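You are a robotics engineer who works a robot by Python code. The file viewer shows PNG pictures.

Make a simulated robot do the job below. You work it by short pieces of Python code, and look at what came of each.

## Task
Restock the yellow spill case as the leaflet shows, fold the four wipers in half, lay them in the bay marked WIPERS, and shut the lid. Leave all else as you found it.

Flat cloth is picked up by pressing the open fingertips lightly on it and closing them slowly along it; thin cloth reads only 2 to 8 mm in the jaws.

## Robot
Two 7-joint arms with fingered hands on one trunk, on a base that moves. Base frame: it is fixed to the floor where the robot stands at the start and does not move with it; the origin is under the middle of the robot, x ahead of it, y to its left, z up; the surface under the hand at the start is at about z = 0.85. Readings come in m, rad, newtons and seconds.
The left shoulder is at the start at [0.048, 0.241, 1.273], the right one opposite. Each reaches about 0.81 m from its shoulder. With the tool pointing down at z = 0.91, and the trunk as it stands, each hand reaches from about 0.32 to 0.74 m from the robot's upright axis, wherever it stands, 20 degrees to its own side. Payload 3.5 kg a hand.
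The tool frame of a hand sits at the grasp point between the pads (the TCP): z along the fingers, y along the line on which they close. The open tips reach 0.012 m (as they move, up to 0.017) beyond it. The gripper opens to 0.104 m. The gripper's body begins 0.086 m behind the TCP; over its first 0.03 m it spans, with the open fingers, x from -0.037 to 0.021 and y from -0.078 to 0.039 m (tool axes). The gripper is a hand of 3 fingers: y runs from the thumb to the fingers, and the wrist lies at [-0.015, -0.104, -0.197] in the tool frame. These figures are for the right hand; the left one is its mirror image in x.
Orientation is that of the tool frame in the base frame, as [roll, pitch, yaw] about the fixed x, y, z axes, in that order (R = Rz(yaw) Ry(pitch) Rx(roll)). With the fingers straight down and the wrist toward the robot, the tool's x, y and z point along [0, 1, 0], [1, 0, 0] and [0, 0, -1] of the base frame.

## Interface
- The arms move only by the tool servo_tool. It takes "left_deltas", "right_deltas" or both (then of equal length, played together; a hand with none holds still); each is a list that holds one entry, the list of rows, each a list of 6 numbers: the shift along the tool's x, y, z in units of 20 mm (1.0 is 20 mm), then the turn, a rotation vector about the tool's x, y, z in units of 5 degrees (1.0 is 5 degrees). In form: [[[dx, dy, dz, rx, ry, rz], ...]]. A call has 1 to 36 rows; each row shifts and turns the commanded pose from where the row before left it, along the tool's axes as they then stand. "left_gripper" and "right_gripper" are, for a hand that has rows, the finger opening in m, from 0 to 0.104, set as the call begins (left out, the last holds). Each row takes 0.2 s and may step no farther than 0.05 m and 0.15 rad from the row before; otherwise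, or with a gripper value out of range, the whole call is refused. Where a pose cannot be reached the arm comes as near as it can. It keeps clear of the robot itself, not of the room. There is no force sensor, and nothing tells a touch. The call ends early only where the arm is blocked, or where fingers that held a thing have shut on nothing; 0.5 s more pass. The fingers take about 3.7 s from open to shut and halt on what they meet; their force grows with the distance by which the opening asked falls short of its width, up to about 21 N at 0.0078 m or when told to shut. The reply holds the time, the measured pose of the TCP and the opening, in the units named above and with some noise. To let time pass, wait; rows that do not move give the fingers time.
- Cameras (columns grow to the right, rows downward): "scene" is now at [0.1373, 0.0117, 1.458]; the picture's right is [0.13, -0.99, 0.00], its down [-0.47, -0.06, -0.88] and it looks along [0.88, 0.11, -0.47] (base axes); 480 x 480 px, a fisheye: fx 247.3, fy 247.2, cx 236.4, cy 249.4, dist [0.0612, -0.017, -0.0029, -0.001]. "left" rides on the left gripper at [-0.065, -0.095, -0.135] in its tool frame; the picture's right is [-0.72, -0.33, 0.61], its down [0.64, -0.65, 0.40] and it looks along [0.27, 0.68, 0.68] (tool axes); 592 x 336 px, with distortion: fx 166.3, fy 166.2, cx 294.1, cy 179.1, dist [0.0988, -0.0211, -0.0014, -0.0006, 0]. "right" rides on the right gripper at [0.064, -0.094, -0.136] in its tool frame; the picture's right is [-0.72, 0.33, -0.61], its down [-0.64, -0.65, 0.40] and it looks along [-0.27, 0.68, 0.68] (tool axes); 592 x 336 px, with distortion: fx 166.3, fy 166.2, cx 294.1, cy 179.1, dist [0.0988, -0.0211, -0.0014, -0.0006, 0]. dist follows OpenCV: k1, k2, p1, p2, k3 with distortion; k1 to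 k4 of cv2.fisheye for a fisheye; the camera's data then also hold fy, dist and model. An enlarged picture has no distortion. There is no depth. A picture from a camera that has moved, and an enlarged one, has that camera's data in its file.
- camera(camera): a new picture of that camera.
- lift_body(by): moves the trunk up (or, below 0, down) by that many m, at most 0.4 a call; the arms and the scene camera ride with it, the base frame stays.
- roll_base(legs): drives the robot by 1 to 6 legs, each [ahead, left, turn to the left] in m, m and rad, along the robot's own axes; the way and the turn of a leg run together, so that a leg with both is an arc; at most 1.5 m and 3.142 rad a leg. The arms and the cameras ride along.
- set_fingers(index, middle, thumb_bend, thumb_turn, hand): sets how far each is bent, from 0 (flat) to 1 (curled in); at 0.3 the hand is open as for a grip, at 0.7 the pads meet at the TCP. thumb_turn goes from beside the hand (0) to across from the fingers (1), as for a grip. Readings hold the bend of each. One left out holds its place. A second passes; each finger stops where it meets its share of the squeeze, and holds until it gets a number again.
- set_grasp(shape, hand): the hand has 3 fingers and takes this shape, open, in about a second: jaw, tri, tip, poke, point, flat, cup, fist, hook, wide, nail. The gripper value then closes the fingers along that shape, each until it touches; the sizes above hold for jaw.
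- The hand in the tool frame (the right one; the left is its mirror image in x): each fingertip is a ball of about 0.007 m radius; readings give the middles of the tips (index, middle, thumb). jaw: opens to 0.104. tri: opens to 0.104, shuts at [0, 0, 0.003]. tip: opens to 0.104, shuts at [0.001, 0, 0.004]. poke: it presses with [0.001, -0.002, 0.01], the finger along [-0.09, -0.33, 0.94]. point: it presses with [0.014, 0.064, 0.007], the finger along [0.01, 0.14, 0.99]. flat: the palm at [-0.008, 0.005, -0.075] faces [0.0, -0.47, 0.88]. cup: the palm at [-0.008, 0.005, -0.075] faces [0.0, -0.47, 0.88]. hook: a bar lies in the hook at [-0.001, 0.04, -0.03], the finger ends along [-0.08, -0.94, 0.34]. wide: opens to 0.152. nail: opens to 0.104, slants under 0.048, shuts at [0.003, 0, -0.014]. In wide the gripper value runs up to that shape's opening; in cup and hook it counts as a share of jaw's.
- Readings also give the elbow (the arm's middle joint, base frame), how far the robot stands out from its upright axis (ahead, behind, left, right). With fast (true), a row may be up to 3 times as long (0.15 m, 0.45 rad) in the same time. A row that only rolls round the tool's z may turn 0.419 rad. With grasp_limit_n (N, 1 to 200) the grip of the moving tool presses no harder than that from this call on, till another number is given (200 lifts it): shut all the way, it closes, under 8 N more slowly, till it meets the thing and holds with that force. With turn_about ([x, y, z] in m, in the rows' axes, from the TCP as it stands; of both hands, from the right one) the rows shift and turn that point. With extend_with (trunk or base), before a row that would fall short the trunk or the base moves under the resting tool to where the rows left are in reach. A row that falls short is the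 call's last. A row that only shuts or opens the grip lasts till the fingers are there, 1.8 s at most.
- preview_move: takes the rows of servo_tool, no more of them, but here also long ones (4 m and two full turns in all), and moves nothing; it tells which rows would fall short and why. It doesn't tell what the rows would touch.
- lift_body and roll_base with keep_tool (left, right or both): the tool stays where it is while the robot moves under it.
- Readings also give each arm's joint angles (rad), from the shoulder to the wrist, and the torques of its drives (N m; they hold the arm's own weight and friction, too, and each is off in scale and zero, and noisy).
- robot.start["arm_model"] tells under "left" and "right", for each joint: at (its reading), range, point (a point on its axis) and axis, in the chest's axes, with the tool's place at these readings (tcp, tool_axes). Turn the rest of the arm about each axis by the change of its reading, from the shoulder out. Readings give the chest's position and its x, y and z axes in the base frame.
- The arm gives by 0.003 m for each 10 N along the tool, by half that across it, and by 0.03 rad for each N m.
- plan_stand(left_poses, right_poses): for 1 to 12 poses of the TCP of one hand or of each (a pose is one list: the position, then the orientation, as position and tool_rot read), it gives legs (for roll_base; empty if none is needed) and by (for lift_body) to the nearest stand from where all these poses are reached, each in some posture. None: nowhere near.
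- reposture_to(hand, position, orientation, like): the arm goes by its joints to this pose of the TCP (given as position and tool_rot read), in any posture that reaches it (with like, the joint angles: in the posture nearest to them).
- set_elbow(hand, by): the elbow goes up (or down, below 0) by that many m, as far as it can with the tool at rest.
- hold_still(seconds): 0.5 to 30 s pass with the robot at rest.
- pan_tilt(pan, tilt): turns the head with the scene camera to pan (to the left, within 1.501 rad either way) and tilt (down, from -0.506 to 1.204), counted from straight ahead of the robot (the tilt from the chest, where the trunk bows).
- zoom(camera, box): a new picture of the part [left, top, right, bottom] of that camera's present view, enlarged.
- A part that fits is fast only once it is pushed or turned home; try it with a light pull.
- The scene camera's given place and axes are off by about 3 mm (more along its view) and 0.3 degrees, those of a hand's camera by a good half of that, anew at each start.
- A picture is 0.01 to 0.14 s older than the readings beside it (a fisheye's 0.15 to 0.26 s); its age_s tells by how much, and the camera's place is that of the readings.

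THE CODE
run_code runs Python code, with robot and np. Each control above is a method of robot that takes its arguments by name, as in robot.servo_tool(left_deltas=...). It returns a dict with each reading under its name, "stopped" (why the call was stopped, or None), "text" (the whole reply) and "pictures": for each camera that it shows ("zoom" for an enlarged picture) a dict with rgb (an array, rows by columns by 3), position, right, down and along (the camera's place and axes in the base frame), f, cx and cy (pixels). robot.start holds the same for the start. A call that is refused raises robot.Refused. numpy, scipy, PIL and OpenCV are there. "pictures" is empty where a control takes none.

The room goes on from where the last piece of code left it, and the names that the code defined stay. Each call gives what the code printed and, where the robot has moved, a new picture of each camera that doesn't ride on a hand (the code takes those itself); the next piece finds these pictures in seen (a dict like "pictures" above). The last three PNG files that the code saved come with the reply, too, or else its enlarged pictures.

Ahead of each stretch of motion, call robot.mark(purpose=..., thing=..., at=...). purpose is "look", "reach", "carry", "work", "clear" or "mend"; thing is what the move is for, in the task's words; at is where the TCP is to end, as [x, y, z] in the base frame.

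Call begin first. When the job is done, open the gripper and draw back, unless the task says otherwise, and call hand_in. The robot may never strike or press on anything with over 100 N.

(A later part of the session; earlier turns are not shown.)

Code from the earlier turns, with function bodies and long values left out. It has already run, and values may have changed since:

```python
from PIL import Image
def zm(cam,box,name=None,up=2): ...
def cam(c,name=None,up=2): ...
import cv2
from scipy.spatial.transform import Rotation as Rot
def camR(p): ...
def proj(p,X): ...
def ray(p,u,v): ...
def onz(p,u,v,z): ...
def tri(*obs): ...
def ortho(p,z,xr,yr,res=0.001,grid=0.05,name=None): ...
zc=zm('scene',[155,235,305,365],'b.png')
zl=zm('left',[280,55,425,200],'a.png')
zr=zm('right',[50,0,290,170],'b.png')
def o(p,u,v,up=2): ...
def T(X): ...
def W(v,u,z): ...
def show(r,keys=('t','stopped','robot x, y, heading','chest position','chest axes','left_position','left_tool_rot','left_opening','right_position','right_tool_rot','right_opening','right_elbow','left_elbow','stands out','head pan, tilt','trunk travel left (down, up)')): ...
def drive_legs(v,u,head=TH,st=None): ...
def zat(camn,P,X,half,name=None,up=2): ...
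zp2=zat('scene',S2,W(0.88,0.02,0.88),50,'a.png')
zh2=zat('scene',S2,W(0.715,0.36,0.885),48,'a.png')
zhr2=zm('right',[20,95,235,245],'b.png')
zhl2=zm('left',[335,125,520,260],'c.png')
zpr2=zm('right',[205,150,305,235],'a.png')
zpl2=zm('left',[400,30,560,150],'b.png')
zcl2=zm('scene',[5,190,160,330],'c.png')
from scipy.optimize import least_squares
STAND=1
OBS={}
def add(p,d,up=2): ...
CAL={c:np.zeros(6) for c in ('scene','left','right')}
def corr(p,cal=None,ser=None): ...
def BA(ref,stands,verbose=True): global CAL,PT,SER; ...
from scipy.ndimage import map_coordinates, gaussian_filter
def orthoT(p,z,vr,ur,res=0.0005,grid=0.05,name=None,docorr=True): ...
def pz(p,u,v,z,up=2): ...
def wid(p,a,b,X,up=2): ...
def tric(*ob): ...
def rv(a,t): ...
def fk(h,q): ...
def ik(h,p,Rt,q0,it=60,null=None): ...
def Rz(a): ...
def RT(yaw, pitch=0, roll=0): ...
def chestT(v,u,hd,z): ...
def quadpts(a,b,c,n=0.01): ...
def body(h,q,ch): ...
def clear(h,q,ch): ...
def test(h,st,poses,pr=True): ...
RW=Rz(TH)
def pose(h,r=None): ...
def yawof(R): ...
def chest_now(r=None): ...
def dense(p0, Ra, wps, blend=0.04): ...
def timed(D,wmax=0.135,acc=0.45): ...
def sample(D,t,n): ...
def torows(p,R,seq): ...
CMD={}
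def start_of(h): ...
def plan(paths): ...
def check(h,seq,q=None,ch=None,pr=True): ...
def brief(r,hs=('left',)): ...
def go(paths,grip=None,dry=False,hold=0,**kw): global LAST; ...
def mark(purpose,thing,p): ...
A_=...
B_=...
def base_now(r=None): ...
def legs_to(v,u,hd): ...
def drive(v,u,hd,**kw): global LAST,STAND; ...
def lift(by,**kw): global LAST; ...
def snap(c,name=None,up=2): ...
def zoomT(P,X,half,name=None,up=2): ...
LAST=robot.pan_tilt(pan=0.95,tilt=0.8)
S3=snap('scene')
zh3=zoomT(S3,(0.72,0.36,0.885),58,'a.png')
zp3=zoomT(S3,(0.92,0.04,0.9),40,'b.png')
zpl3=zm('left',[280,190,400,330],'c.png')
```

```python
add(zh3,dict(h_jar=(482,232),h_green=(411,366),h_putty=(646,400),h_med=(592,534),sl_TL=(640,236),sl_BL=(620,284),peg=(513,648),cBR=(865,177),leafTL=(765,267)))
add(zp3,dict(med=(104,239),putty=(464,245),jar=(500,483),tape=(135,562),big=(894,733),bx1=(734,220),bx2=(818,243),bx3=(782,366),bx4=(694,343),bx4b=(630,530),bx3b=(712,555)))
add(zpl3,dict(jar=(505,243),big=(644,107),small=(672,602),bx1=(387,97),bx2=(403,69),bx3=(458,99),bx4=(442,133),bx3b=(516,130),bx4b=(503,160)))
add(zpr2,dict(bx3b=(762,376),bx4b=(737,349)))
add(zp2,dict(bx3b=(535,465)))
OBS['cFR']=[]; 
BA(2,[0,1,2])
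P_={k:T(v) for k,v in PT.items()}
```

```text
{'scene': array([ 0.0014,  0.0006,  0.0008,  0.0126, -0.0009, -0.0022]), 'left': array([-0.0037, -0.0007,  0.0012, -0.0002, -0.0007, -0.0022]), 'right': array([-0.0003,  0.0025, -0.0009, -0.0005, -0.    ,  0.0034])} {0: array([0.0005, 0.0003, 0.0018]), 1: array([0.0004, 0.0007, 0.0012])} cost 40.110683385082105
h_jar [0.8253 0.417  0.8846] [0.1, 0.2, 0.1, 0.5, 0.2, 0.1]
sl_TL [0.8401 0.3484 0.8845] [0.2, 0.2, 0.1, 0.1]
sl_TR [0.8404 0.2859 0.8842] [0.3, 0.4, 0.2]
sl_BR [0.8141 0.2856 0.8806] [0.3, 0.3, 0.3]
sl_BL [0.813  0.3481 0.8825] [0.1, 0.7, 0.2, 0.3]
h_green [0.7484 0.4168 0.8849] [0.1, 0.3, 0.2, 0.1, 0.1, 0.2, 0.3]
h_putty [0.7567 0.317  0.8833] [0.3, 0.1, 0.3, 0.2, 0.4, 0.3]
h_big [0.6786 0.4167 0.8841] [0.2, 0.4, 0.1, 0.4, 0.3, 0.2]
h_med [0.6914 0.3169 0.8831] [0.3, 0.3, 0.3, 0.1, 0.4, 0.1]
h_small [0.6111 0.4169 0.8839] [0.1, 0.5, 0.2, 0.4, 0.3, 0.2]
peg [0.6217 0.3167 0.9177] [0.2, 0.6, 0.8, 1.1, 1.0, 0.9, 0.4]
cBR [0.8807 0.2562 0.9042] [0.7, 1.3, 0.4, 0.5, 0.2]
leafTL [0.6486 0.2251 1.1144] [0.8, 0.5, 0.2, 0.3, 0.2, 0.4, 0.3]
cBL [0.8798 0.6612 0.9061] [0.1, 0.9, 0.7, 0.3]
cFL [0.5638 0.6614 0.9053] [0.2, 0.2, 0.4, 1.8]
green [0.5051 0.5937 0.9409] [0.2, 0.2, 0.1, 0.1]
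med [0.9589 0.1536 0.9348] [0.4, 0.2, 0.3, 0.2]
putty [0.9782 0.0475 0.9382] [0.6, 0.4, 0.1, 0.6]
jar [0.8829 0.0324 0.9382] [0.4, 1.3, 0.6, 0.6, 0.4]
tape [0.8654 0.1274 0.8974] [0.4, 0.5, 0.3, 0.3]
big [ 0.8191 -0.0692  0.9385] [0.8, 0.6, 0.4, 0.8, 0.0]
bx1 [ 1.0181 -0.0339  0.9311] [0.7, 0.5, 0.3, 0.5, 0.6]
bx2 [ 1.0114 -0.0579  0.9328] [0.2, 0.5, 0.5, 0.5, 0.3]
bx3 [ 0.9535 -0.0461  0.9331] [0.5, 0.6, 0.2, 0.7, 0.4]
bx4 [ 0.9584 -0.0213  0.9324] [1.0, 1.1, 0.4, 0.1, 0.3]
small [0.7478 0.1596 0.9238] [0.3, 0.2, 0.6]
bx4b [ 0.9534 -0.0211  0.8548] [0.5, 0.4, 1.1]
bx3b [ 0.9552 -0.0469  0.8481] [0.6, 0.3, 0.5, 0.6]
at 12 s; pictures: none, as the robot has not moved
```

```python
def tcp_for(obj,yaw,z,off=(0.002,0.0)):
    R=RT(yaw); p=np.array([obj[0],obj[1],z])-R@np.array([off[0],off[1],0]); return p,R
up=lambda p,dz: np.array(p)+[0,0,dz]
pg,Rg=tcp_for(P_['jar'],-30,0.917)
path=[(up(pg,0.13),Rg,0.045,0.08),(up(pg,0.04),Rg,0.035,0.01),(pg,Rg,0.018)]
sq=go({'left':path},dry=True)
```

```text
left rows 13 ikerr 0.000 leaf 0.019 lid 0.141 elbow [0.66 0.33 1.17] q [ 0.65  0.78 -0.81  1.4   0.53 -0.93  0.76]
every row is in reach
left fingertips at the last pose, as now bent (base frame): [[0.843, -0.392, 0.914], [0.857, -0.383, 0.913], [0.78, -0.293, 0.915]]
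at 12 s; pictures: scene
```

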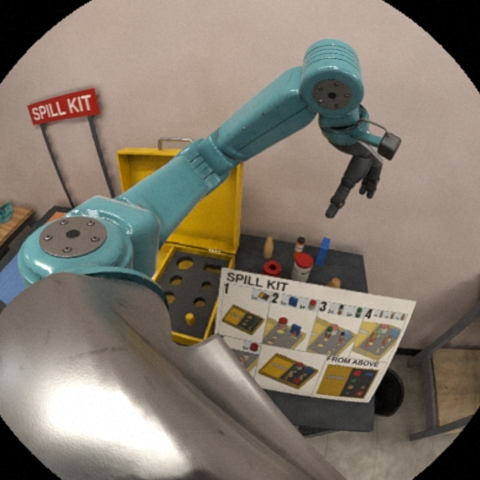

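```python
mark('reach','granules jar',pg)
go({'left':[(up(pg,0.13),Rg,0.045,0.07),(up(pg,0.05),Rg,0.035)]},grip={'left':0.08})
print(LAST['left_joint angles'],chest_now()[0], clear('left',np.array(LAST['left_joint angles']),chest_now()))
print('err',pose('left')[0]-CMD['left'][0])
p=snap('left'); za=zm('left',[250,140,420,320],'a.png'); za.update(cam='left',stand=STAND,r=LAST)
```

```text
t 14.3 stopped=None | left [0.8817 0.031  0.9671] yaw -29.9 zax [-0.001 -0.002 -1.   ] open 0.0803 elbow [0.67 0.34 1.2 ]
[0.766, 0.878, -0.904, 1.524, 0.62, -1.018, 0.819] [0.2447 0.1089 1.3438] (np.float64(0.050043612281781585), np.float64(0.14314266564693368), array([0.6737, 0.3446, 1.1971]))
err [-0.0002  0.0003  0.0001]
at 14 s; pictures: scene, a.png
```

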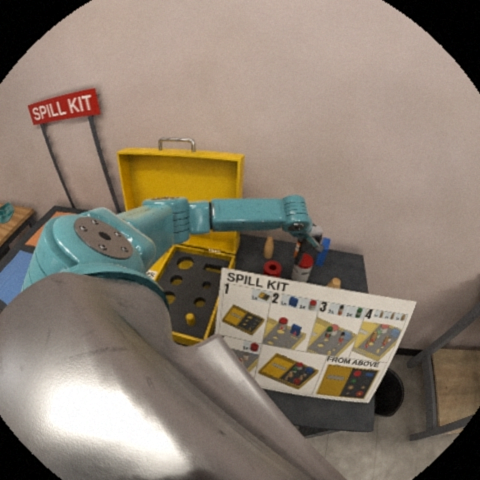

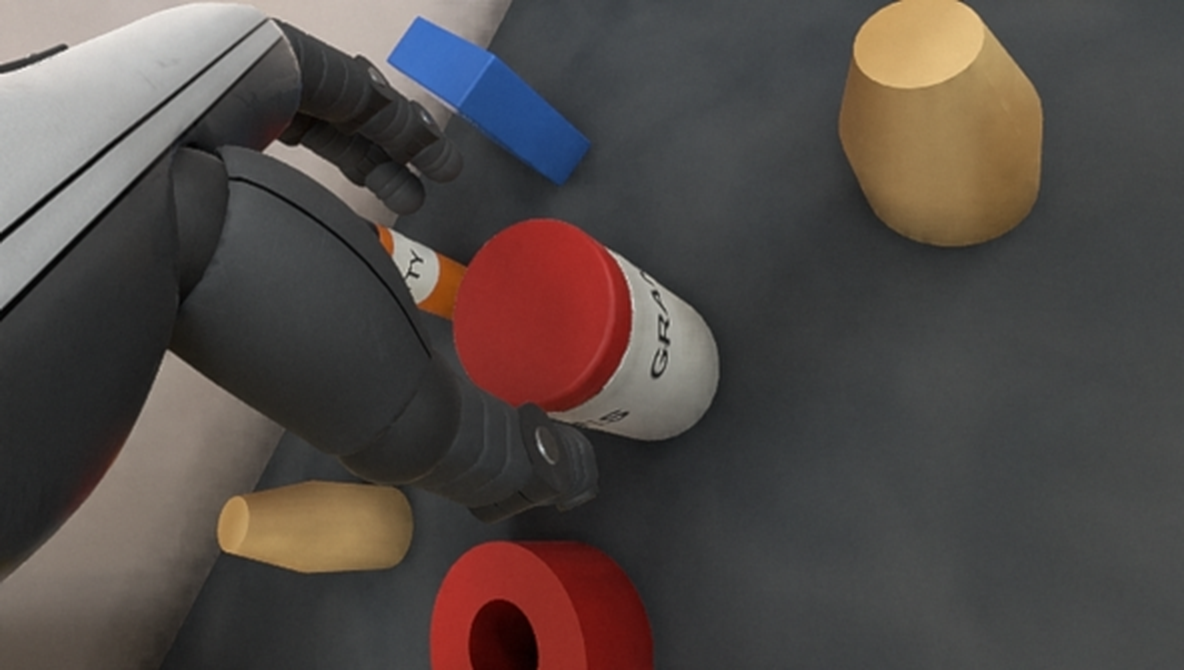

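```python
from scipy.spatial import ConvexHull
ZT=0.8525
def PJ(p,XT): 
    XT=np.asarray(XT); return proj(corr(p),XT@RW.T)
def revpts(prof,n=72):
    a=np.linspace(0,2*np.pi,n,endpoint=False)
    return np.concatenate([np.stack([r*np.cos(a),r*np.sin(a),np.full(n,h)],1) for h,r in prof])
def boxpts(l,w,h): return np.array([[x,y,z] for x in (-l/2,l/2) for y in (-w/2,w/2) for z in (0,h)])
def place(M,x): return M@Rot.from_rotvec([x[3],x[4],0]).as_matrix().dot(Rz(x[5])).T+x[:3]
def hull_samples(p,X,step=3):
    uv=PJ(p,X); hv=ConvexHull(uv).vertices; S=[]; acc=0
    for i in range(len(hv)):
        a,b=hv[i],hv[(i+1)%len(hv)]; d=uv[b]-uv[a]; L=np.linalg.norm(d); n=np.array([d[1],-d[0]])/L
        while acc<L: S.append((a,b,acc/L,n)); acc+=step
        acc-=L
    return S,uv
def edge_find(img,pt,n,rng,side=None):
    s=np.arange(-rng-2,rng+2.01,0.25); t=np.array([-n[1],n[0]]); prof=0
    for k in (-1,0,1):
        xy=pt+s[:,None]*n+k*t
        prof=prof+np.stack([map_coordinates(img[...,c],[xy[:,1],xy[:,0]],order=1,mode='nearest') for c in range(3)],1)/3
    g=np.linalg.norm(prof[8:]-prof[:-8],axis=1); sm=s[4:-4]
    if side is not None: g=g*side(prof[:-8],prof[8:])
    i=np.argmax(g*np.exp(-0.5*(sm/(1.5*rng))**2))
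    if i in (0,len(g)-1): return None
    w=np.clip(g[max(0,i-4):i+5]-0.6*g[i],0,None); 
    if w.sum()<=0: return None
    return (w*sm[max(0,i-4):i+5]).sum()/w.sum(),g[i]
def fit(pics,mk,x0,sig,rngs=(8,5,3,2),gmin=14,name=None,side=None,masks=None,ups=2):
    # mk(x)-> list of convex point sets (table frame)
    x=np.array(x0,float); sig=np.array(sig,float); x0=x.copy(); fr=sig>0
    imgs=[p['rgb'].astype(float) for p in pics]
    for rng in rngs:
        E=[]
        for ip,p in enumerate(pics):
            H,Wd=imgs[ip].shape[:2]
            for j,X in enumerate(mk(x)):
                S,uv=hull_samples(p,X)
                for a,b,t,n in S:
                    pt=uv[a]*(1-t)+uv[b]*t
                    if not(3<pt[0]<Wd-4 and 3<pt[1]<H-4): continue
                    if masks and masks[ip] is not None and masks[ip][int(pt[1]),int(pt[0])]: continue
                    e=edge_find(imgs[ip],pt,n,rng,side)
                    if e and e[1]>gmin: E.append((ip,j,a,b,t,*n,*(pt+e[0]*n)))
        E=np.array(E)
        def res(y):
            xx=x.copy(); xx[fr]=y; Xs=mk(xx); out=[]
            for ip,p in enumerate(pics):
                for j,X in enumerate(Xs):
                    e=E[(E[:,0]==ip)&(E[:,1]==j)]; uv=PJ(p,X)
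                    pt=uv[e[:,2].astype(int)]*(1-e[:,4:5])+uv[e[:,3].astype(int)]*e[:,4:5]
                    out.append(((pt-e[:,7:9])*e[:,5:7]).sum(1))
            r=np.concatenate(out); c=rng/4
            return np.concatenate([np.sign(r)*c*np.sqrt(np.log1p((r/c)**2))/1.5,(y-x0[fr])/sig[fr]])
        s=least_squares(res,x[fr],x_scale=sig[fr]); x[fr]=s.x
    r=s.fun[:len(E)]*1.5; print('fit',x.round(4),'n',len(E),'inl',(np.abs(r)<0.5).sum(),'sd',np.sqrt(np.diag(np.linalg.inv(s.jac.T@s.jac))).round(4))
    if name: overlay(pics,mk(x),name,ups)
    return x
def overlay(pics,Xs,name,ups=2):
    ims=[]
    for p in pics:
        im=cv2.resize(p['rgb'],None,fx=ups,fy=ups,interpolation=cv2.INTER_CUBIC)
        for X in Xs:
            S,uv=hull_samples(p,X,4)
            for a,b,t,n in S:
                q=((uv[a]*(1-t)+uv[b]*t)+.5)*ups-.5
                if np.abs(q).max()<5000: cv2.circle(im,(int(round(q[0])),int(round(q[1]))),1,(0,255,255),-1)
        ims.append(im)
    w=max(i.shape[1] for i in ims); Image.fromarray(np.concatenate([np.pad(i,((0,0),(0,w-i.shape[1]),(0,0))) for i in ims])).save(name)
def cyl(x): return [place(revpts([(0,x[6]),(x[7],x[6])]),x)]
def plug(x): return [place(revpts([(0,x[6]),(x[9],x[6]),(x[7],x[8])]),x)]
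def box(x): return [place(boxpts(x[6],x[8],x[7]),x)]
G={}
views=[za,zp3,zpr2,zpl2,zpl3,zp2]
G['jar']=fit(views,cyl,[.883,.0324,ZT,0,0,0,.0275,.086],[.003,.003,.003,0,0,0,.002,.003])
G['putty']=fit(views,cyl,[.978,.0475,ZT,0,0,0,.013,.086],[.003,.003,.003,0,0,0,.002,.003])
G['tape']=fit(views,cyl,[.8654,.1274,ZT,0,0,0,.028,.045],[.003,.003,.003,0,0,0,.002,.003])
G['box']=fit(views,box,[.9854,-.0398,ZT,0,0,-.204,.06,.08,.025],[.003,.003,.003,0,0,.05,.002,.003,.002])
G['big']=fit(views,plug,[.819,-.0692,ZT,0,0,0,.0225,.086,.012,.05],[.003,.003,.003,0,0,0,.002,.003,.002,.01])
G['med']=fit(views,plug,[.959,.1536,ZT,0,0,0,.016,.082,.0088,.048],[.003,.003,.003,0,0,0,.002,.003,.002,.01])
G['small']=fit([zpl3,zpl2,zhl2,zpr2],plug,[.7478,.1596,ZT,0,0,0,.011,.071,.006,.042],[.003,.003,.003,0,0,0,.002,.003,.002,.01])
G['green']=fit([zc,zl,zr,zcl2],cyl,[.505,.5937,ZT,0,0,0,.019,.088],[.003,.003,.003,0,0,0,.002,.003])
def shape(k): return {'box':box,'big':plug,'med':plug,'small':plug}.get(k,cyl)
overlay([za,zpl2],[shape(k)(G[k])[0] for k in G if k!='green'],'a.png')
```

```text
fit [0.8842 0.0323 0.8511 0.     0.     0.     0.0282 0.0866] n 597 inl 506 sd [0.0003 0.0001 0.0005 0.0001 0.0005]
fit [0.9789 0.0474 0.851  0.     0.     0.     0.0131 0.0865] n 338 inl 265 sd [0.0005 0.0001 0.0006 0.0001 0.0006]
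fit [0.8647 0.1275 0.8504 0.     0.     0.     0.028  0.0479] n 402 inl 318 sd [0.0003 0.0001 0.0006 0.0001 0.0006]
fit [ 0.9854 -0.0397  0.849   0.      0.     -0.1948  0.0595  0.0838  0.0257] n 507 inl 460 sd [0.0004 0.0002 0.0006 0.0042 0.0007 0.0007 0.0002]
fit [ 0.8176 -0.0686  0.8526  0.      0.      0.      0.0231  0.0871  0.0127  0.046 ] n 431 inl 301 sd [0.0002 0.0002 0.0005 0.0001 0.0007 0.0003 0.0012]
fit [0.9575 0.1538 0.8531 0.     0.     0.     0.0159 0.083  0.0087 0.0464] n 376 inl 328 sd [0.0003 0.0001 0.0004 0.0001 0.0006 0.0003 0.0015]
fit [0.748  0.1599 0.8519 0.     0.     0.     0.011  0.0726 0.0061 0.045 ] n 154 inl 149 sd [0.0002 0.0002 0.0009 0.0002 0.0016 0.0005 0.0026]
fit [0.5058 0.595  0.8516 0.     0.     0.     0.0186 0.0893] n 218 inl 150 sd [0.0003 0.0006 0.0008 0.0002 0.0009]
at 14 s; pictures: a.png
```

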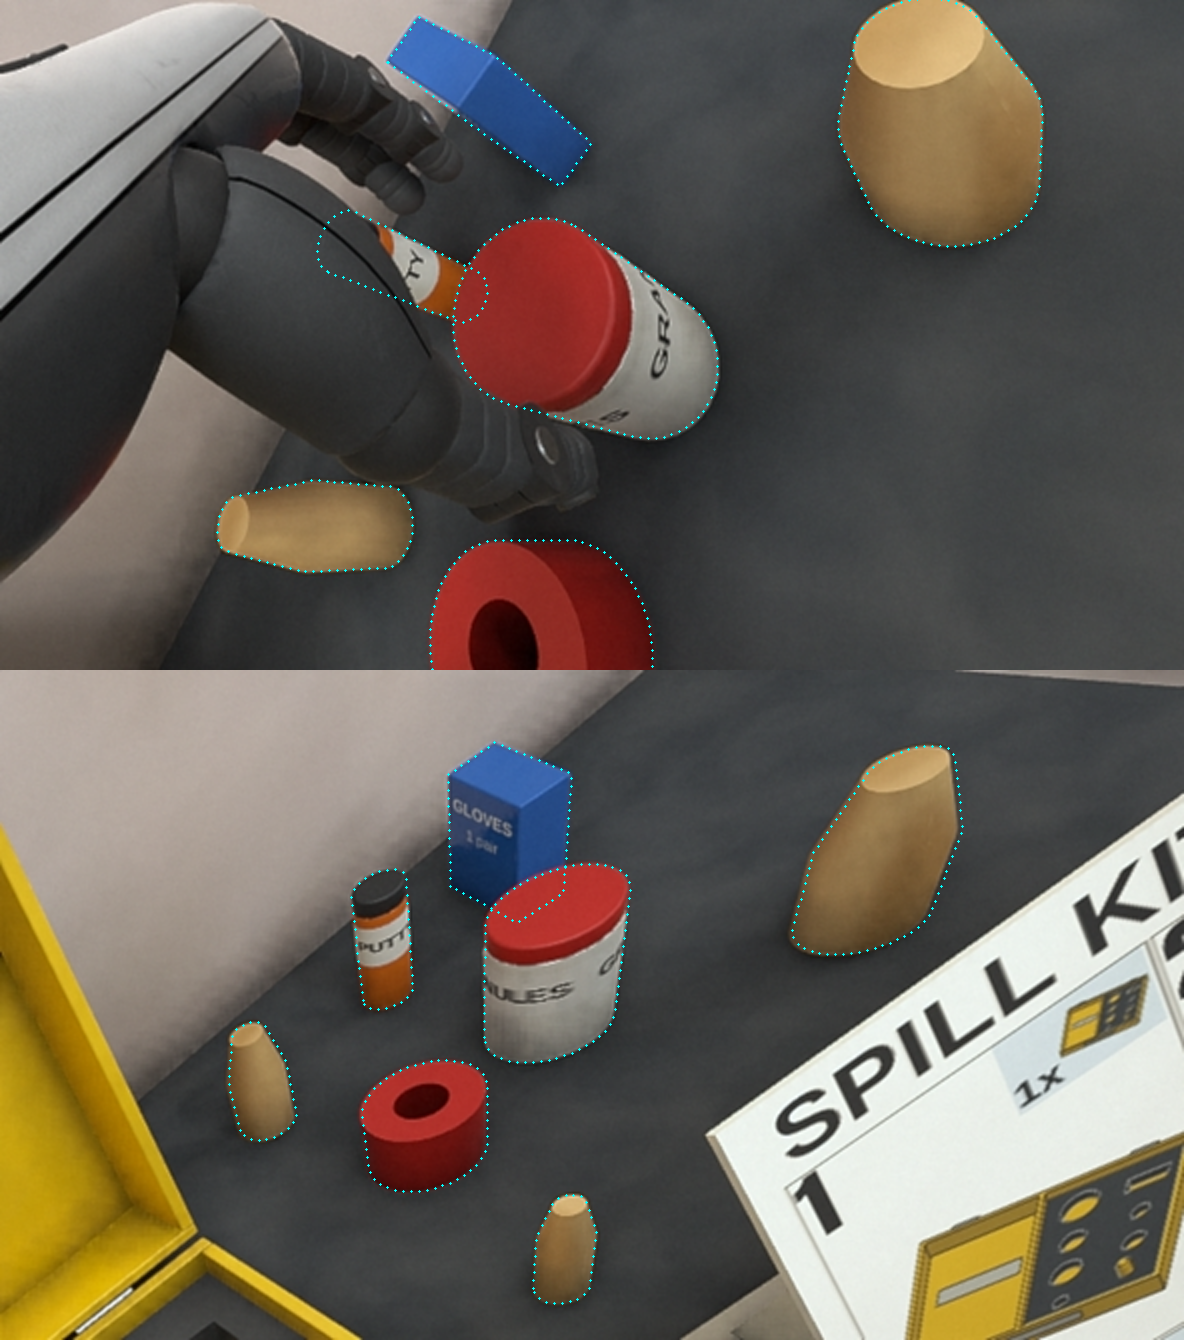

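```python
def close(h='left',N=10,g=0.0,rows=1):
    global LAST
    r=robot.servo_tool(**{h+'_deltas':[[[0.]*6]*rows],h+'_gripper':g},grasp_limit_n=N); LAST=r; brief(r,(h,)); print(r[h+'_fingertips'],r[h+'_bend']); return r
def hz(box=(270,150,400,290),name=None,c='left'):
    z=zm(c,list(box),name); z.update(cam=c,stand=STAND,r=LAST); return z
pg,Rg=tcp_for(G['jar'],-30,0.917)
go({'left':[(pg,Rg,0.02)]})
close(N=12)
zb=hz(name='a.png')
x=fit([zb],cyl,G['jar'],[.003,.003,0,0,0,0,0,0],rngs=(14,8,4,2),name='a.png')
```

```text
t 15.5 stopped=None | left [0.8831 0.031  0.9168] yaw -29.9 zax [-0.001 -0.002 -1.   ] open 0.0803 elbow [0.66 0.33 1.18]
t 17.6 stopped=None | left [0.8834 0.0306 0.9174] yaw -29.9 zax [-0.001 -0.002 -1.   ] open 0.0472 elbow [0.66 0.33 1.18]
[[-0.0054, 0.0313, 0.0043], [0.0111, 0.0299, 0.0035], [0.0004, -0.0345, 0.0037]] [0.51, 0.53, 0.51, 1.0]
fit [0.8837 0.0325 0.8511 0.     0.     0.     0.0282 0.0866] n 129 inl 95 sd [0.0001 0.0001]
at 18 s; pictures: scene, a.png
```

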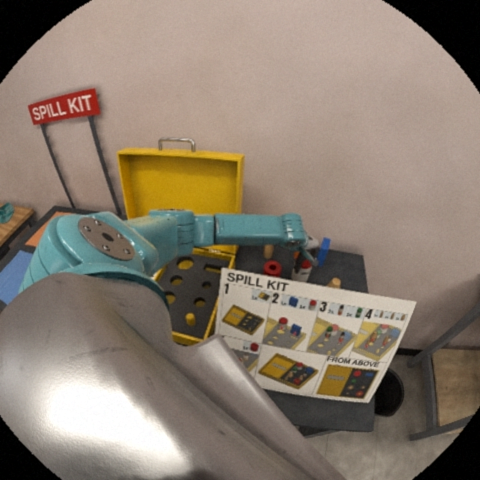

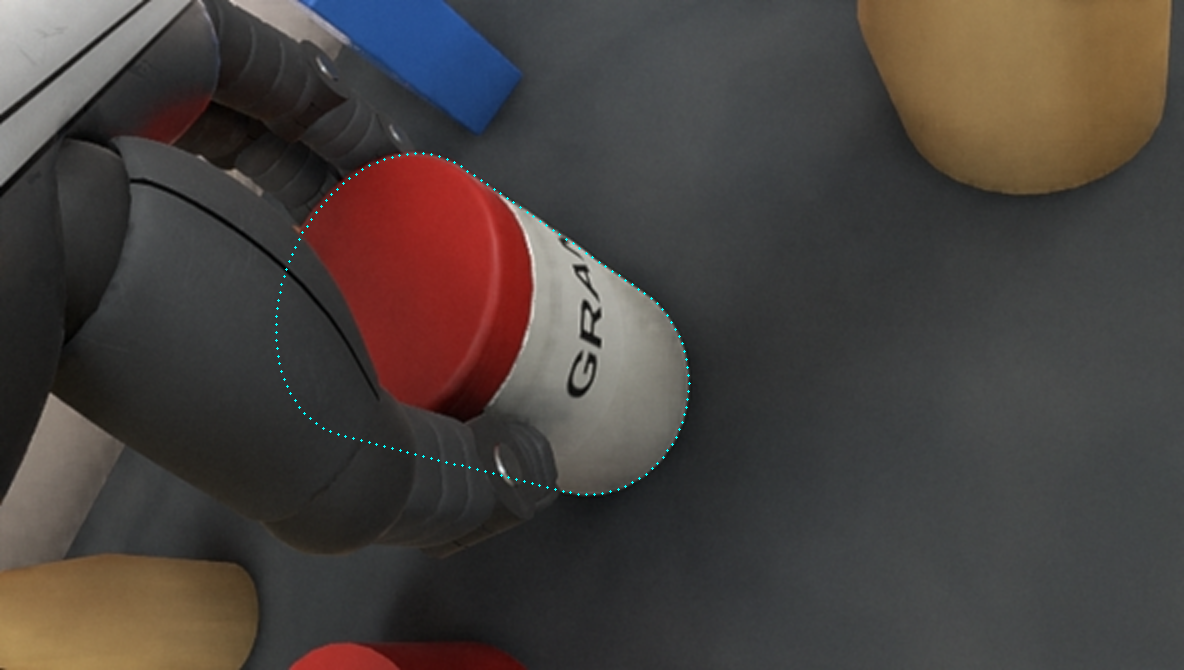

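```python
def circ(c,r,z): return revpts([(0,r)])+[c[0],c[1],z]
HN=['h_jar','h_green','h_big','h_small','h_putty','h_med']
R_=[.0292,.0203,.0241,.0122,.0145,.0175]
def foam(x):
    Xs=[circ(x[1+3*i:3+3*i],x[3+3*i],x[0]) for i in range(6)]
    Xs.append(np.array([[x[19]+a*x[21]/2,x[20]+b*x[22]/2,x[0]] for a in (-1,1) for b in (-1,1)])); return Xs
x0=[.8835]+sum([[P_[k][0],P_[k][1],r] for k,r in zip(HN,R_)],[])+[.8268,.317,.028,.0625]
FO=fit([zh2,zhr2,zhl2,zh3],foam,x0,[.002]*23,rngs=(3,2,2),gmin=8)
H={k:FO[1+3*i:4+3*i] for i,k in enumerate(HN)}; H['slot']=FO[19:23]; ZF=FO[0]
def in_tool(x,r=None):
    p,R=pose('left',r); Ro=Rot.from_rotvec([x[3],x[4],0]).as_matrix()@Rz(x[5]); return R.T@(x[:3]-p),R.T@Ro
INH=in_tool(x); print(INH[0])
def tcp_put(c,zb,R): return np.array([c[0],c[1],zb])-R@INH[0]
Rp=RT(-30); ph=tcp_put(H['h_jar'],ZF+0.012,Rp)
path=[(up(pg,0.035),Rg,0.02,0.01),(np.array([0.86,0.04,1.045]),Rg,0.04,0.04),(np.array([0.81,0.25,1.045]),Rp,0.045,0.08),(up(ph,0.07),Rp,0.04,0.04),(ph,Rp,0.02)]
sq=go({'left':path},dry=True)
```

```text
fit [0.8838 0.8268 0.4175 0.0292 0.7496 0.4173 0.0203 0.6794 0.4171 0.0243 0.6112 0.417  0.0122 0.7566 0.3172 0.0142 0.6914 0.317  0.0173 0.8268 0.3173
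 0.0284 0.0626] n 1194 inl 1154 sd [0.0003 0.0003 0.0002 0.0001 0.0002 0.0002 0.0001 0.0002 0.0002 0.0001 0.0002 0.0002 0.0001 0.0003 0.0002 0.0001 0.0002 0.0002 0.0001 0.0003 0.0002
 0.0003 0.0004]
[ 0.0019 -0.0007  0.0663]
left rows 17 ikerr 0.000 leaf 0.031 lid 0.070 elbow [0.58 0.53 1.38] q [ 0.76  1.85 -1.68  1.7   0.63  0.04  1.06]
every row is in reach
left fingertips at the last pose, as now bent (base frame): [[0.938, 0.002, 0.958], [0.951, 0.013, 0.958], [0.906, 0.059, 0.959]]
at 18 s; pictures: scene
```

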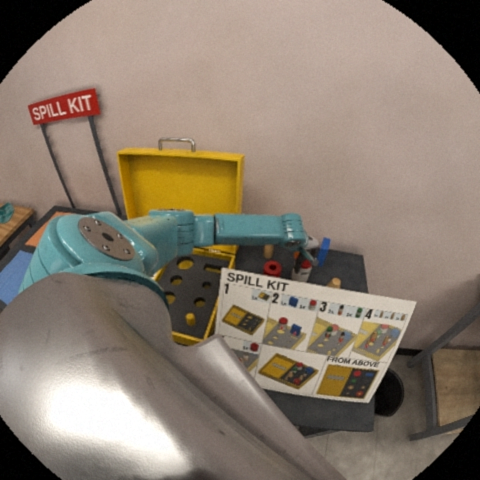

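```python
mark('carry','granules jar',tcp_put(H['h_jar'],0.859,Rp))
go({'left':path})
print(LAST['left_joint angles'],'err',pose('left')[0]-CMD['left'][0])
def pred(k):
    p,R=pose('left'); x=G[k].copy(); x[:3]=p+R@INH[0]; Ro=R@INH[1]; zax=Ro[:,2]
    x[3]=-zax[1]; x[4]=zax[0]; x[5]=np.arctan2(Ro[1,0],Ro[0,0]); return x
def foamd(x):
    c=np.array([0.73,0.367,ZF]); return [(X-c)@Rz(x[3]).T+c+x[:3] for X in foam(FO)]
def measure(k,box=(270,150,470,320),tilt=0.03):
    z=hz(box); x0=pred(k); s=[.002,.002,.0007,tilt,tilt,0.03 if k=='box' else 0]+[0]*(len(x0)-6)
    x=fit([z],shape(k),x0,s,rngs=(10,6,3,2))
    m=np.zeros(z['rgb'].shape[:2],np.uint8); uv=PJ(z,shape(k)(x)[0]); cv2.fillConvexPoly(m,uv[ConvexHull(uv).vertices].astype(np.int32),1); m=cv2.dilate(m,np.ones((7,7),np.uint8))
    d=fit([z],foamd,[0,0,0,0],[.002,.002,.0007,.003],rngs=(6,4,2),gmin=8,masks=[m])
    overlay([z],shape(k)(x)+foamd(d),'a.png'); print('pred',x0[:6]); return x,d,z
x,d,z=measure('jar')
print('miss',x[:2]-H['h_jar'][:2]-d[:2],'height over foam',x[2]-ZF-d[2])
```

```text
t 21.4 stopped=None | left [0.8271 0.4163 0.9624] yaw -30.0 zax [-0.     0.003 -1.   ] open 0.0472 elbow [0.58 0.53 1.38]
[0.726, 1.847, -1.649, 1.7, 0.742, 0.047, 0.96] err [0.0006 0.0008 0.0003]
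fit [ 0.8276  0.4202  0.8965  0.024  -0.0004 -0.002   0.0282  0.0866] n 105 inl 90 sd [0.0003 0.0002 0.0006 0.0044 0.0109]
fit [ 0.0007 -0.0012  0.0002  0.0015] n 338 inl 290 sd [0.0001 0.0001 0.0002 0.001 ]
pred [ 0.8274  0.4185  0.8961  0.0041 -0.001  -0.002 ]
miss [0.     0.0039] height over foam 0.012435018234509642
at 21 s; pictures: scene, a.png
```

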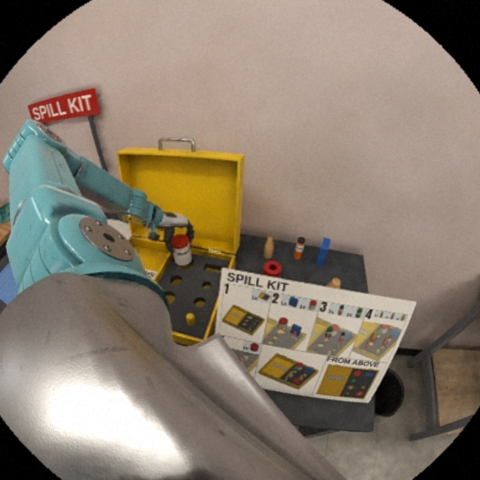

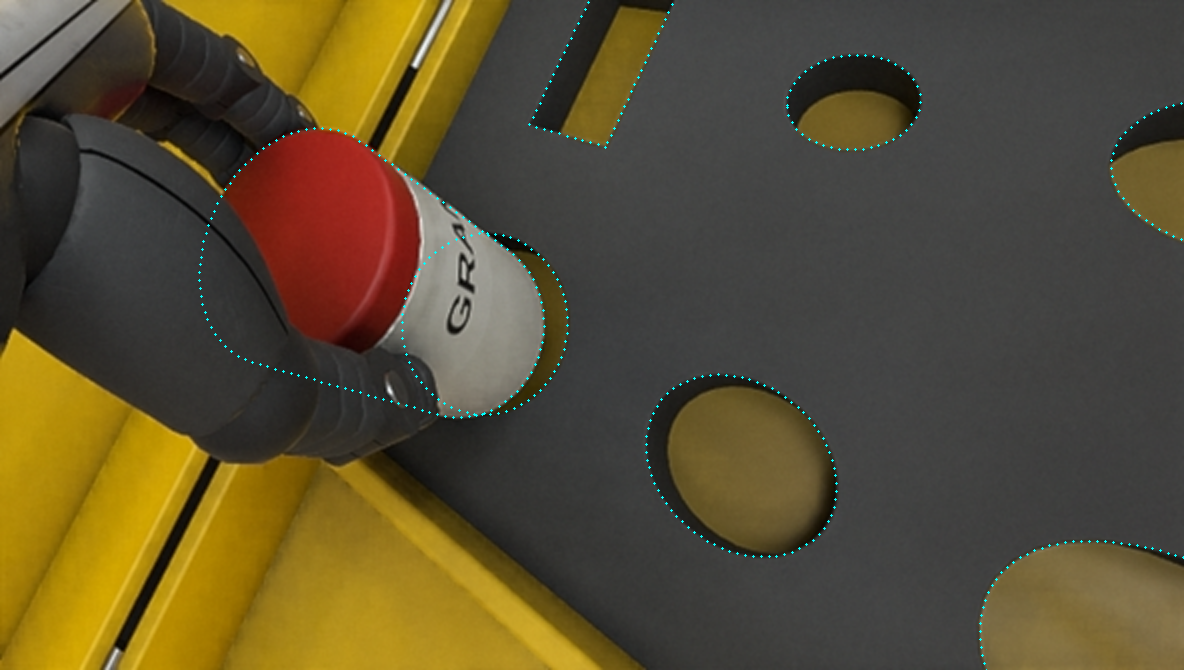

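```python
def smeasure(k,x0,half=30,name='b.png',tilt=0.03):
    S=snap('scene'); z=zoomT(S,x0[:3]+[-0.03,-0.03,0.0],half)
    s=[.002,.002,.0007,tilt,tilt,0.03 if k=='box' else 0]+[0]*(len(x0)-6)
    x=fit([z],shape(k),x0,s,rngs=(8,5,3,2))
    m=np.zeros(z['rgb'].shape[:2],np.uint8); uv=PJ(z,shape(k)(x)[0]); cv2.fillConvexPoly(m,uv[ConvexHull(uv).vertices].astype(np.int32),1); m=cv2.dilate(m,np.ones((7,7),np.uint8))
    d=fit([z],foamd,[0,0,0,0],[.002,.002,.0007,.003],rngs=(6,4,2),gmin=8,masks=[m])
    overlay([z],shape(k)(x)+foamd(d),name); return x,d,z
xs,ds,zs=smeasure('jar',x)
print('miss',xs[:2]-H['h_jar'][:2]-ds[:2],'height over foam',xs[2]-ZF-ds[2])
```

```text
fit [ 0.8303  0.4225  0.8968  0.0256 -0.0058 -0.002   0.0282  0.0866] n 161 inl 119 sd [0.0005 0.0003 0.0006 0.0076 0.0131]
fit [-0.0002 -0.001   0.0005 -0.001 ] n 401 inl 396 sd [0.0003 0.0002 0.0004 0.0008]
miss [0.0036 0.006 ] height over foam 0.012432436399460012
at 21 s; pictures: b.png
```

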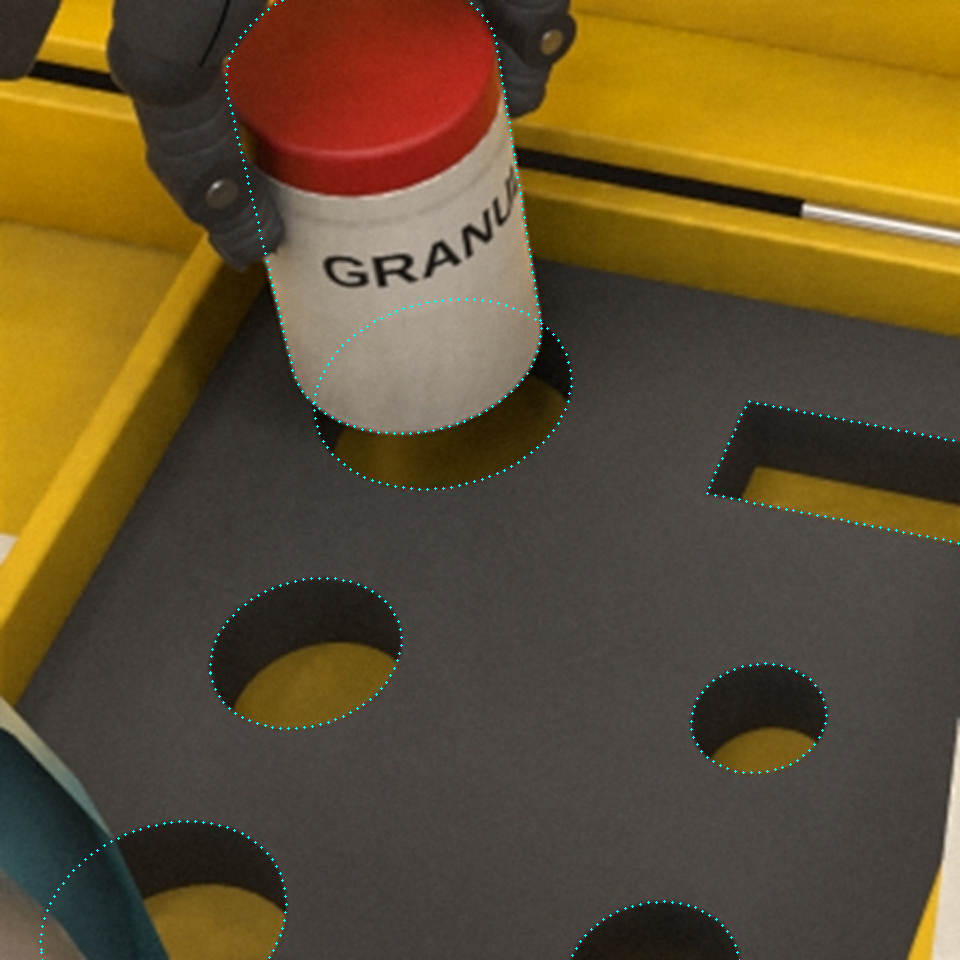

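```python
def refd(z,d):
    q=corr(z); c=np.array([0.73,0.367,ZF]); Ri=RW@Rz(-d[3])@RW.T
    q['position']=W(*(Rz(-d[3])@(T(q['position'])-c-d[:3])+c))
    for k in ('right','down','along'): q[k]=Ri@q[k]
    q['cam']='none'; q['stand']=None; return q
CAL['none']=np.zeros(6)
def cyl2(x): return [place(revpts([(0,x[6]-x[9]),(x[9],x[6]),(x[7]-x[10],x[8]),(x[7],x[8]-x[10])]),x)]
g=fit(views+[zb],cyl2,[.884,.0324,.851,0,0,0,.028,.0866,.0282,.001,.001],[.003,.003,.0005,0,0,0,.002,.003,.002,.001,.001],rngs=(4,3,2))
x0=g.copy(); x0[:6]=x[:6]
xj=fit([refd(z,d),refd(zs,ds)],cyl2,x0,[.003,.003,.005,.03,.03,0,.001,0,0,.001,0],rngs=(8,5,3,2),name='a.png')
print('miss',xj[:2]-H['h_jar'][:2],'height',xj[2]-ZF)
```

```text
fit [0.8836 0.0325 0.851  0.     0.     0.     0.0283 0.0885 0.0281 0.0007 0.001 ] n 728 inl 601 sd [0.0002 0.0001 0.0005 0.0001 0.001  0.0001 0.0006 0.0009]
fit [ 0.8262  0.421   0.8992  0.024  -0.009  -0.002   0.0281  0.0885  0.0281  0.0024  0.001 ] n 267 inl 169 sd [0.0004 0.0002 0.0005 0.0042 0.008  0.0001 0.0005]
miss [-0.0006  0.0036] height 0.015377190003945773
at 21 s; pictures: a.png
```

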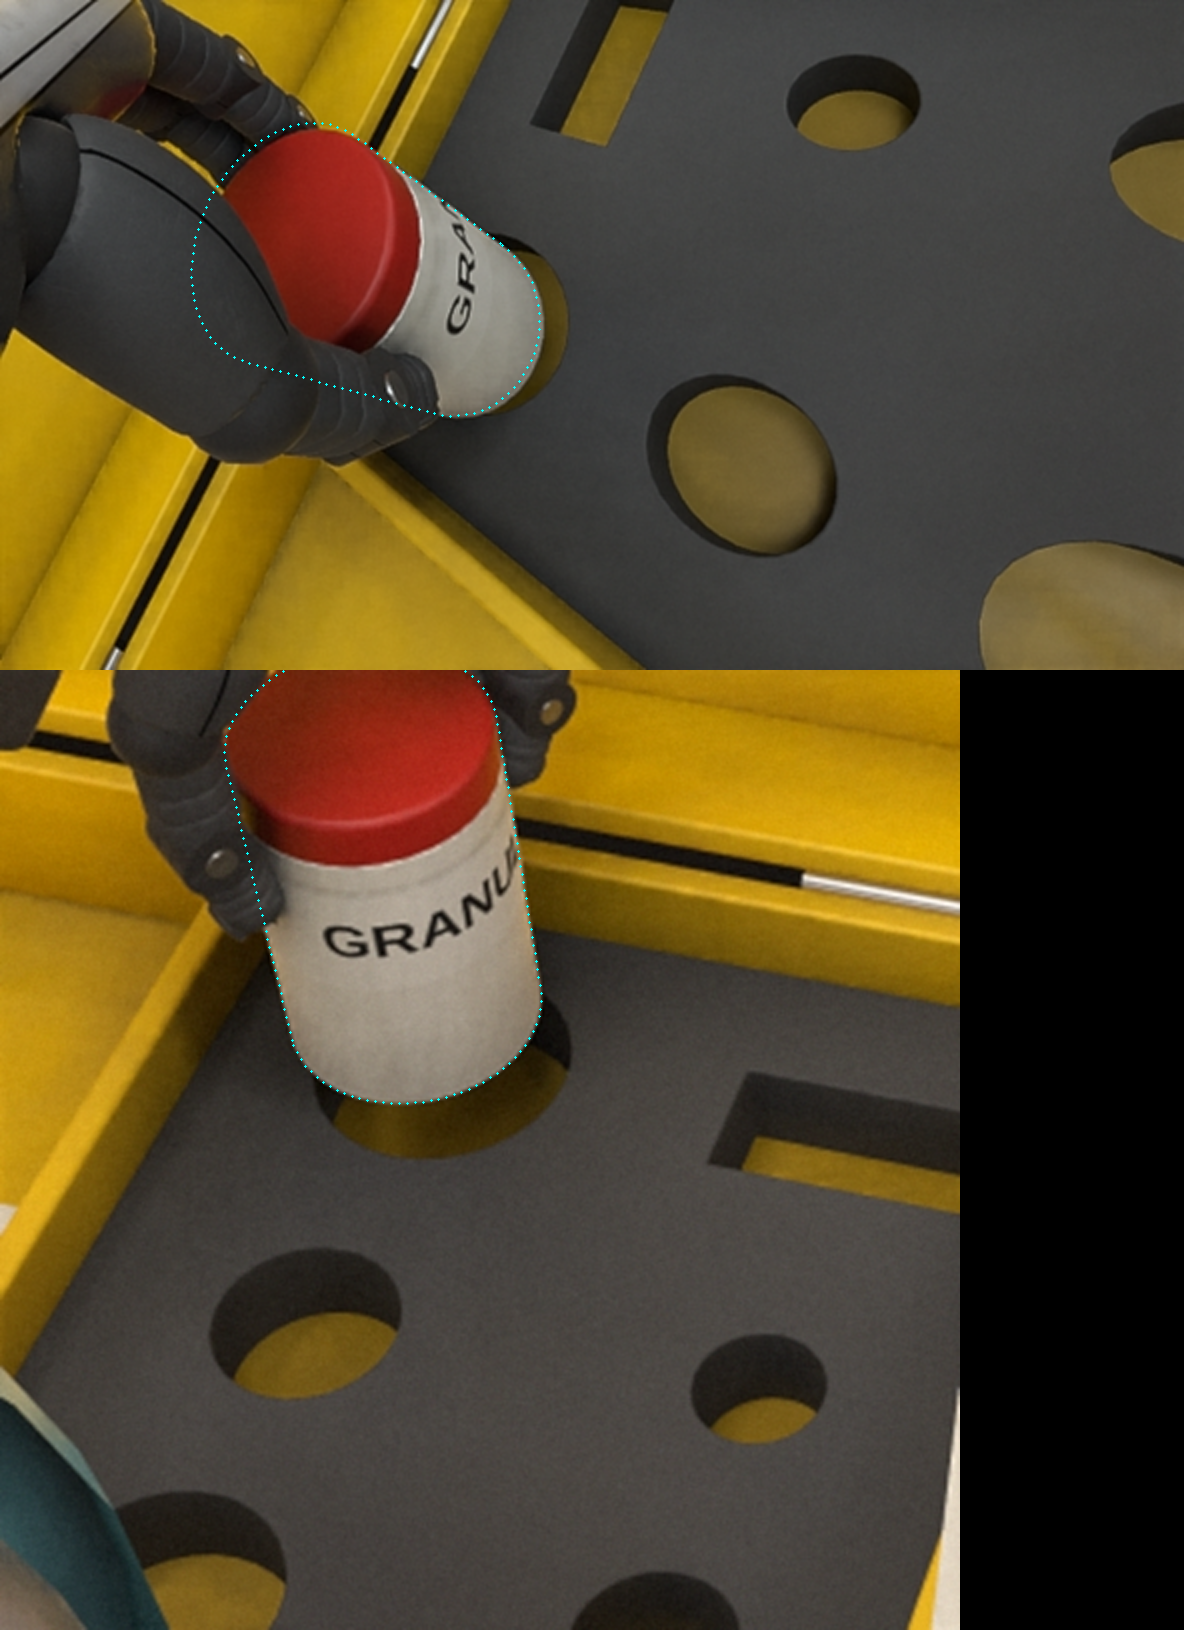

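```python
def correct(x,miss,dz,tilt=None,dyaw=0):
    # x: measured pose of the part; move its bottom by -miss, dz and undo its tilt
    pc,Rc=CMD['left']; t=x[3:5] if tilt is None else tilt
    Q=Rz(dyaw)@Rot.from_rotvec([-t[0],-t[1],0]).as_matrix(); b=x[:3]
    return b+Q@(pc-b)+np.array([-miss[0],-miss[1],dz]),Q@Rc
INH=in_tool(x)
p1,R1=correct(x,[-0.0005,0.0037],-0.009,tilt=[0.024,-0.004])
go({'left':[(p1,R1,0.008)]})
x,d,z=measure('jar'); print('miss',x[:2]-H['h_jar'][:2]-d[:2],'height over foam',x[2]-ZF-d[2])
xs,ds,zs=smeasure('jar',x); print('miss',xs[:2]-H['h_jar'][:2]-ds[:2],'height over foam',xs[2]-ZF-ds[2])
```

```text
t 22.4 stopped=None | left [0.8281 0.4138 0.9537] yaw -30.0 zax [ 0.    -0.024 -1.   ] open 0.0472 elbow [0.58 0.53 1.37]
fit [ 0.8287  0.4159  0.8879  0.0017 -0.004  -0.0019  0.0282  0.0866] n 106 inl 86 sd [0.0003 0.0002 0.0006 0.0046 0.011 ]
fit [ 0.0009 -0.0013  0.0008  0.0018] n 331 inl 293 sd [0.0001 0.0001 0.0002 0.001 ]
pred [ 0.8287  0.4159  0.8877 -0.003  -0.0012 -0.0019]
miss [ 0.001  -0.0003] height over foam 0.0032873658402009323
fit [ 0.828   0.4171  0.8878  0.0047 -0.0137 -0.0019  0.0282  0.0866] n 171 inl 134 sd [0.0005 0.0003 0.0006 0.0052 0.0088]
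fit [-0.0003 -0.0008  0.0005 -0.0007] n 414 inl 405 sd [0.0003 0.0002 0.0004 0.0008]
miss [0.0015 0.0004] height over foam 0.0034823851894883453
at 22 s; pictures: scene, a.png, b.png
```

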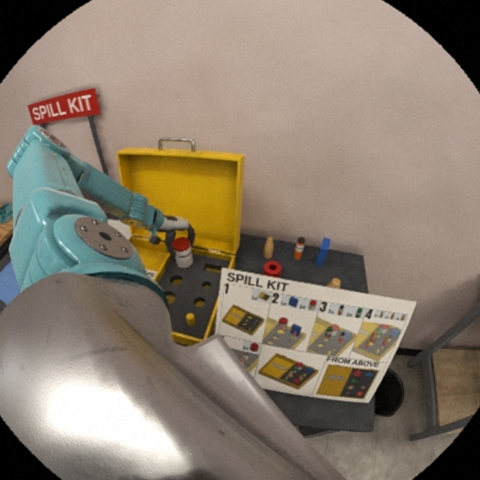

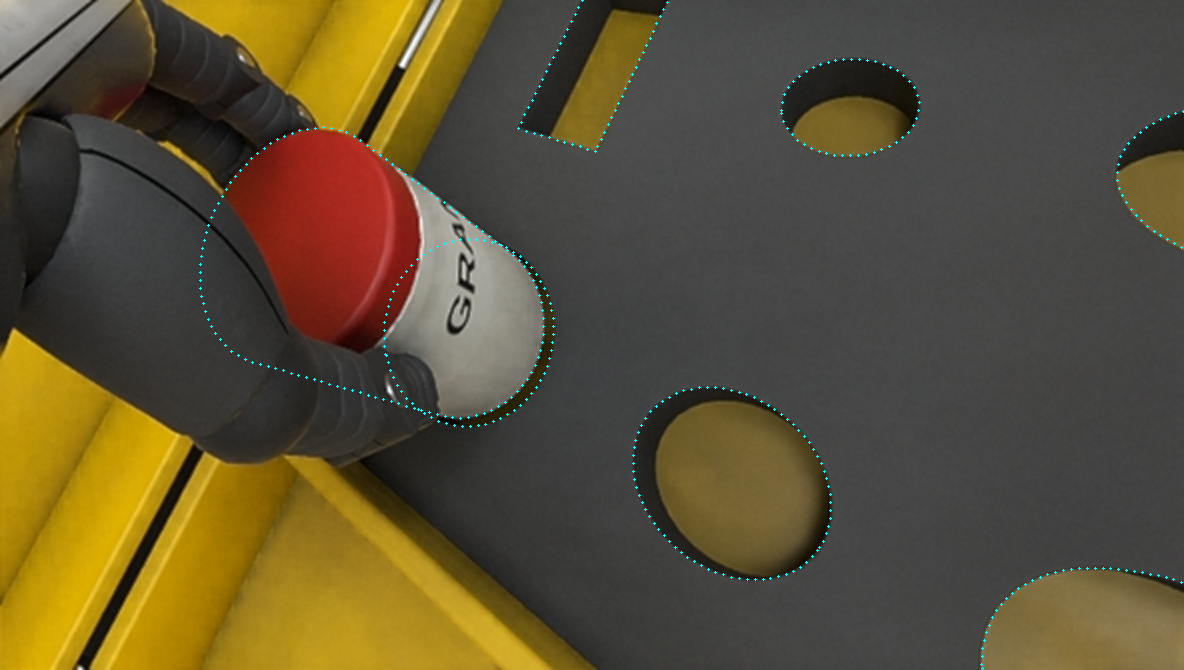

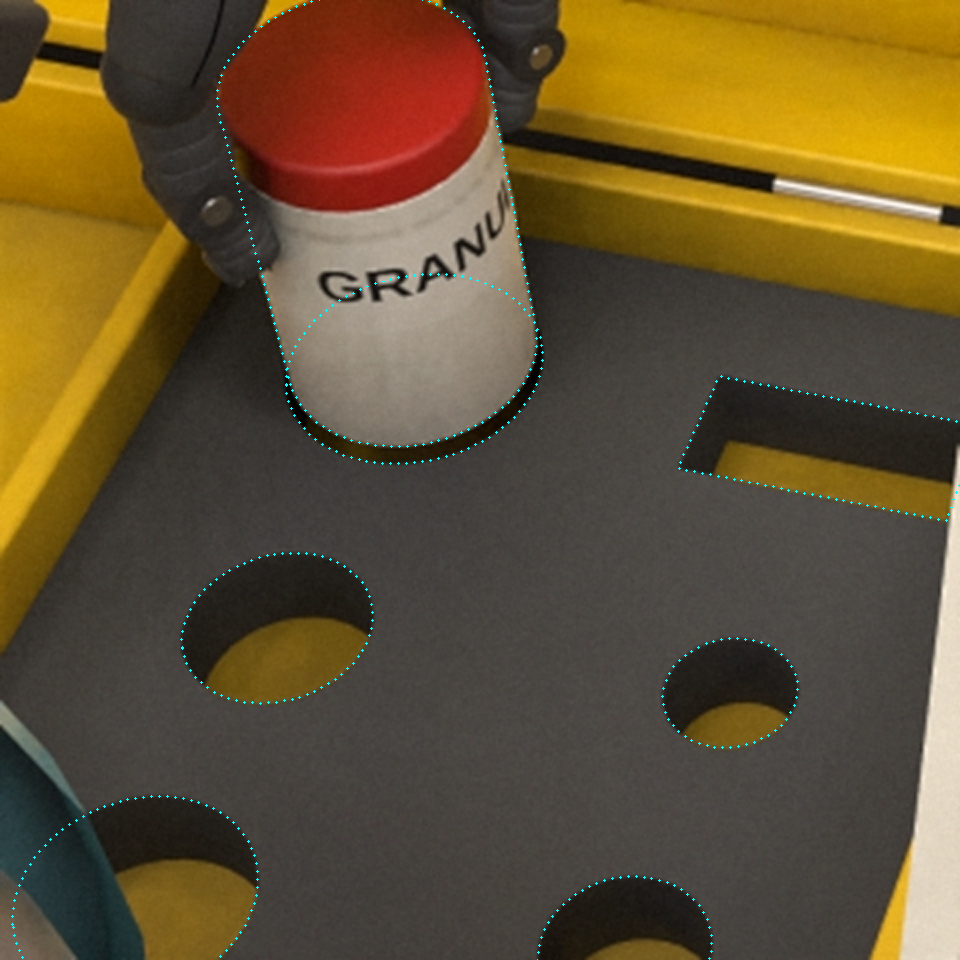

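```python
INH=in_tool(x)
pc,Rc=CMD['left']
go({'left':[(pc+[-0.0006,0,-0.002],Rc,0.004,0.0005),(pc+[-0.0006,0,-0.012],Rc,0.005)]})
print('err',pose('left')[0]-CMD['left'][0])
x,d,z=measure('jar'); print('miss',x[:2]-H['h_jar'][:2]-d[:2],'height over foam',x[2]-ZF-d[2])
Image.fromarray(z['rgb']).resize((1184,670),Image.LANCZOS).save('a.png')
S=snap('scene'); zs=zoomT(S,(0.8,0.39,0.89),30,'b.png')
```

```text
t 23.6 stopped=None | left [0.8277 0.4141 0.9414] yaw -29.9 zax [-0.    -0.022 -1.   ] open 0.0472 elbow [0.58 0.53 1.36]
err [0.0011 0.0008 0.0002]
fit [ 0.8301  0.4153  0.8756 -0.0165 -0.0349  0.0001  0.0282  0.0866] n 105 inl 66 sd [0.0004 0.0003 0.0006 0.0053 0.0109]
fit [ 0.0007 -0.0011  0.0006  0.0014] n 300 inl 262 sd [0.0001 0.0001 0.0002 0.001 ]
pred [ 0.8283  0.4164  0.8756  0.0044 -0.0033  0.0001]
miss [ 0.0026 -0.001 ] height over foam -0.008785049698347511
at 24 s; pictures: scene, a.png, b.png
```

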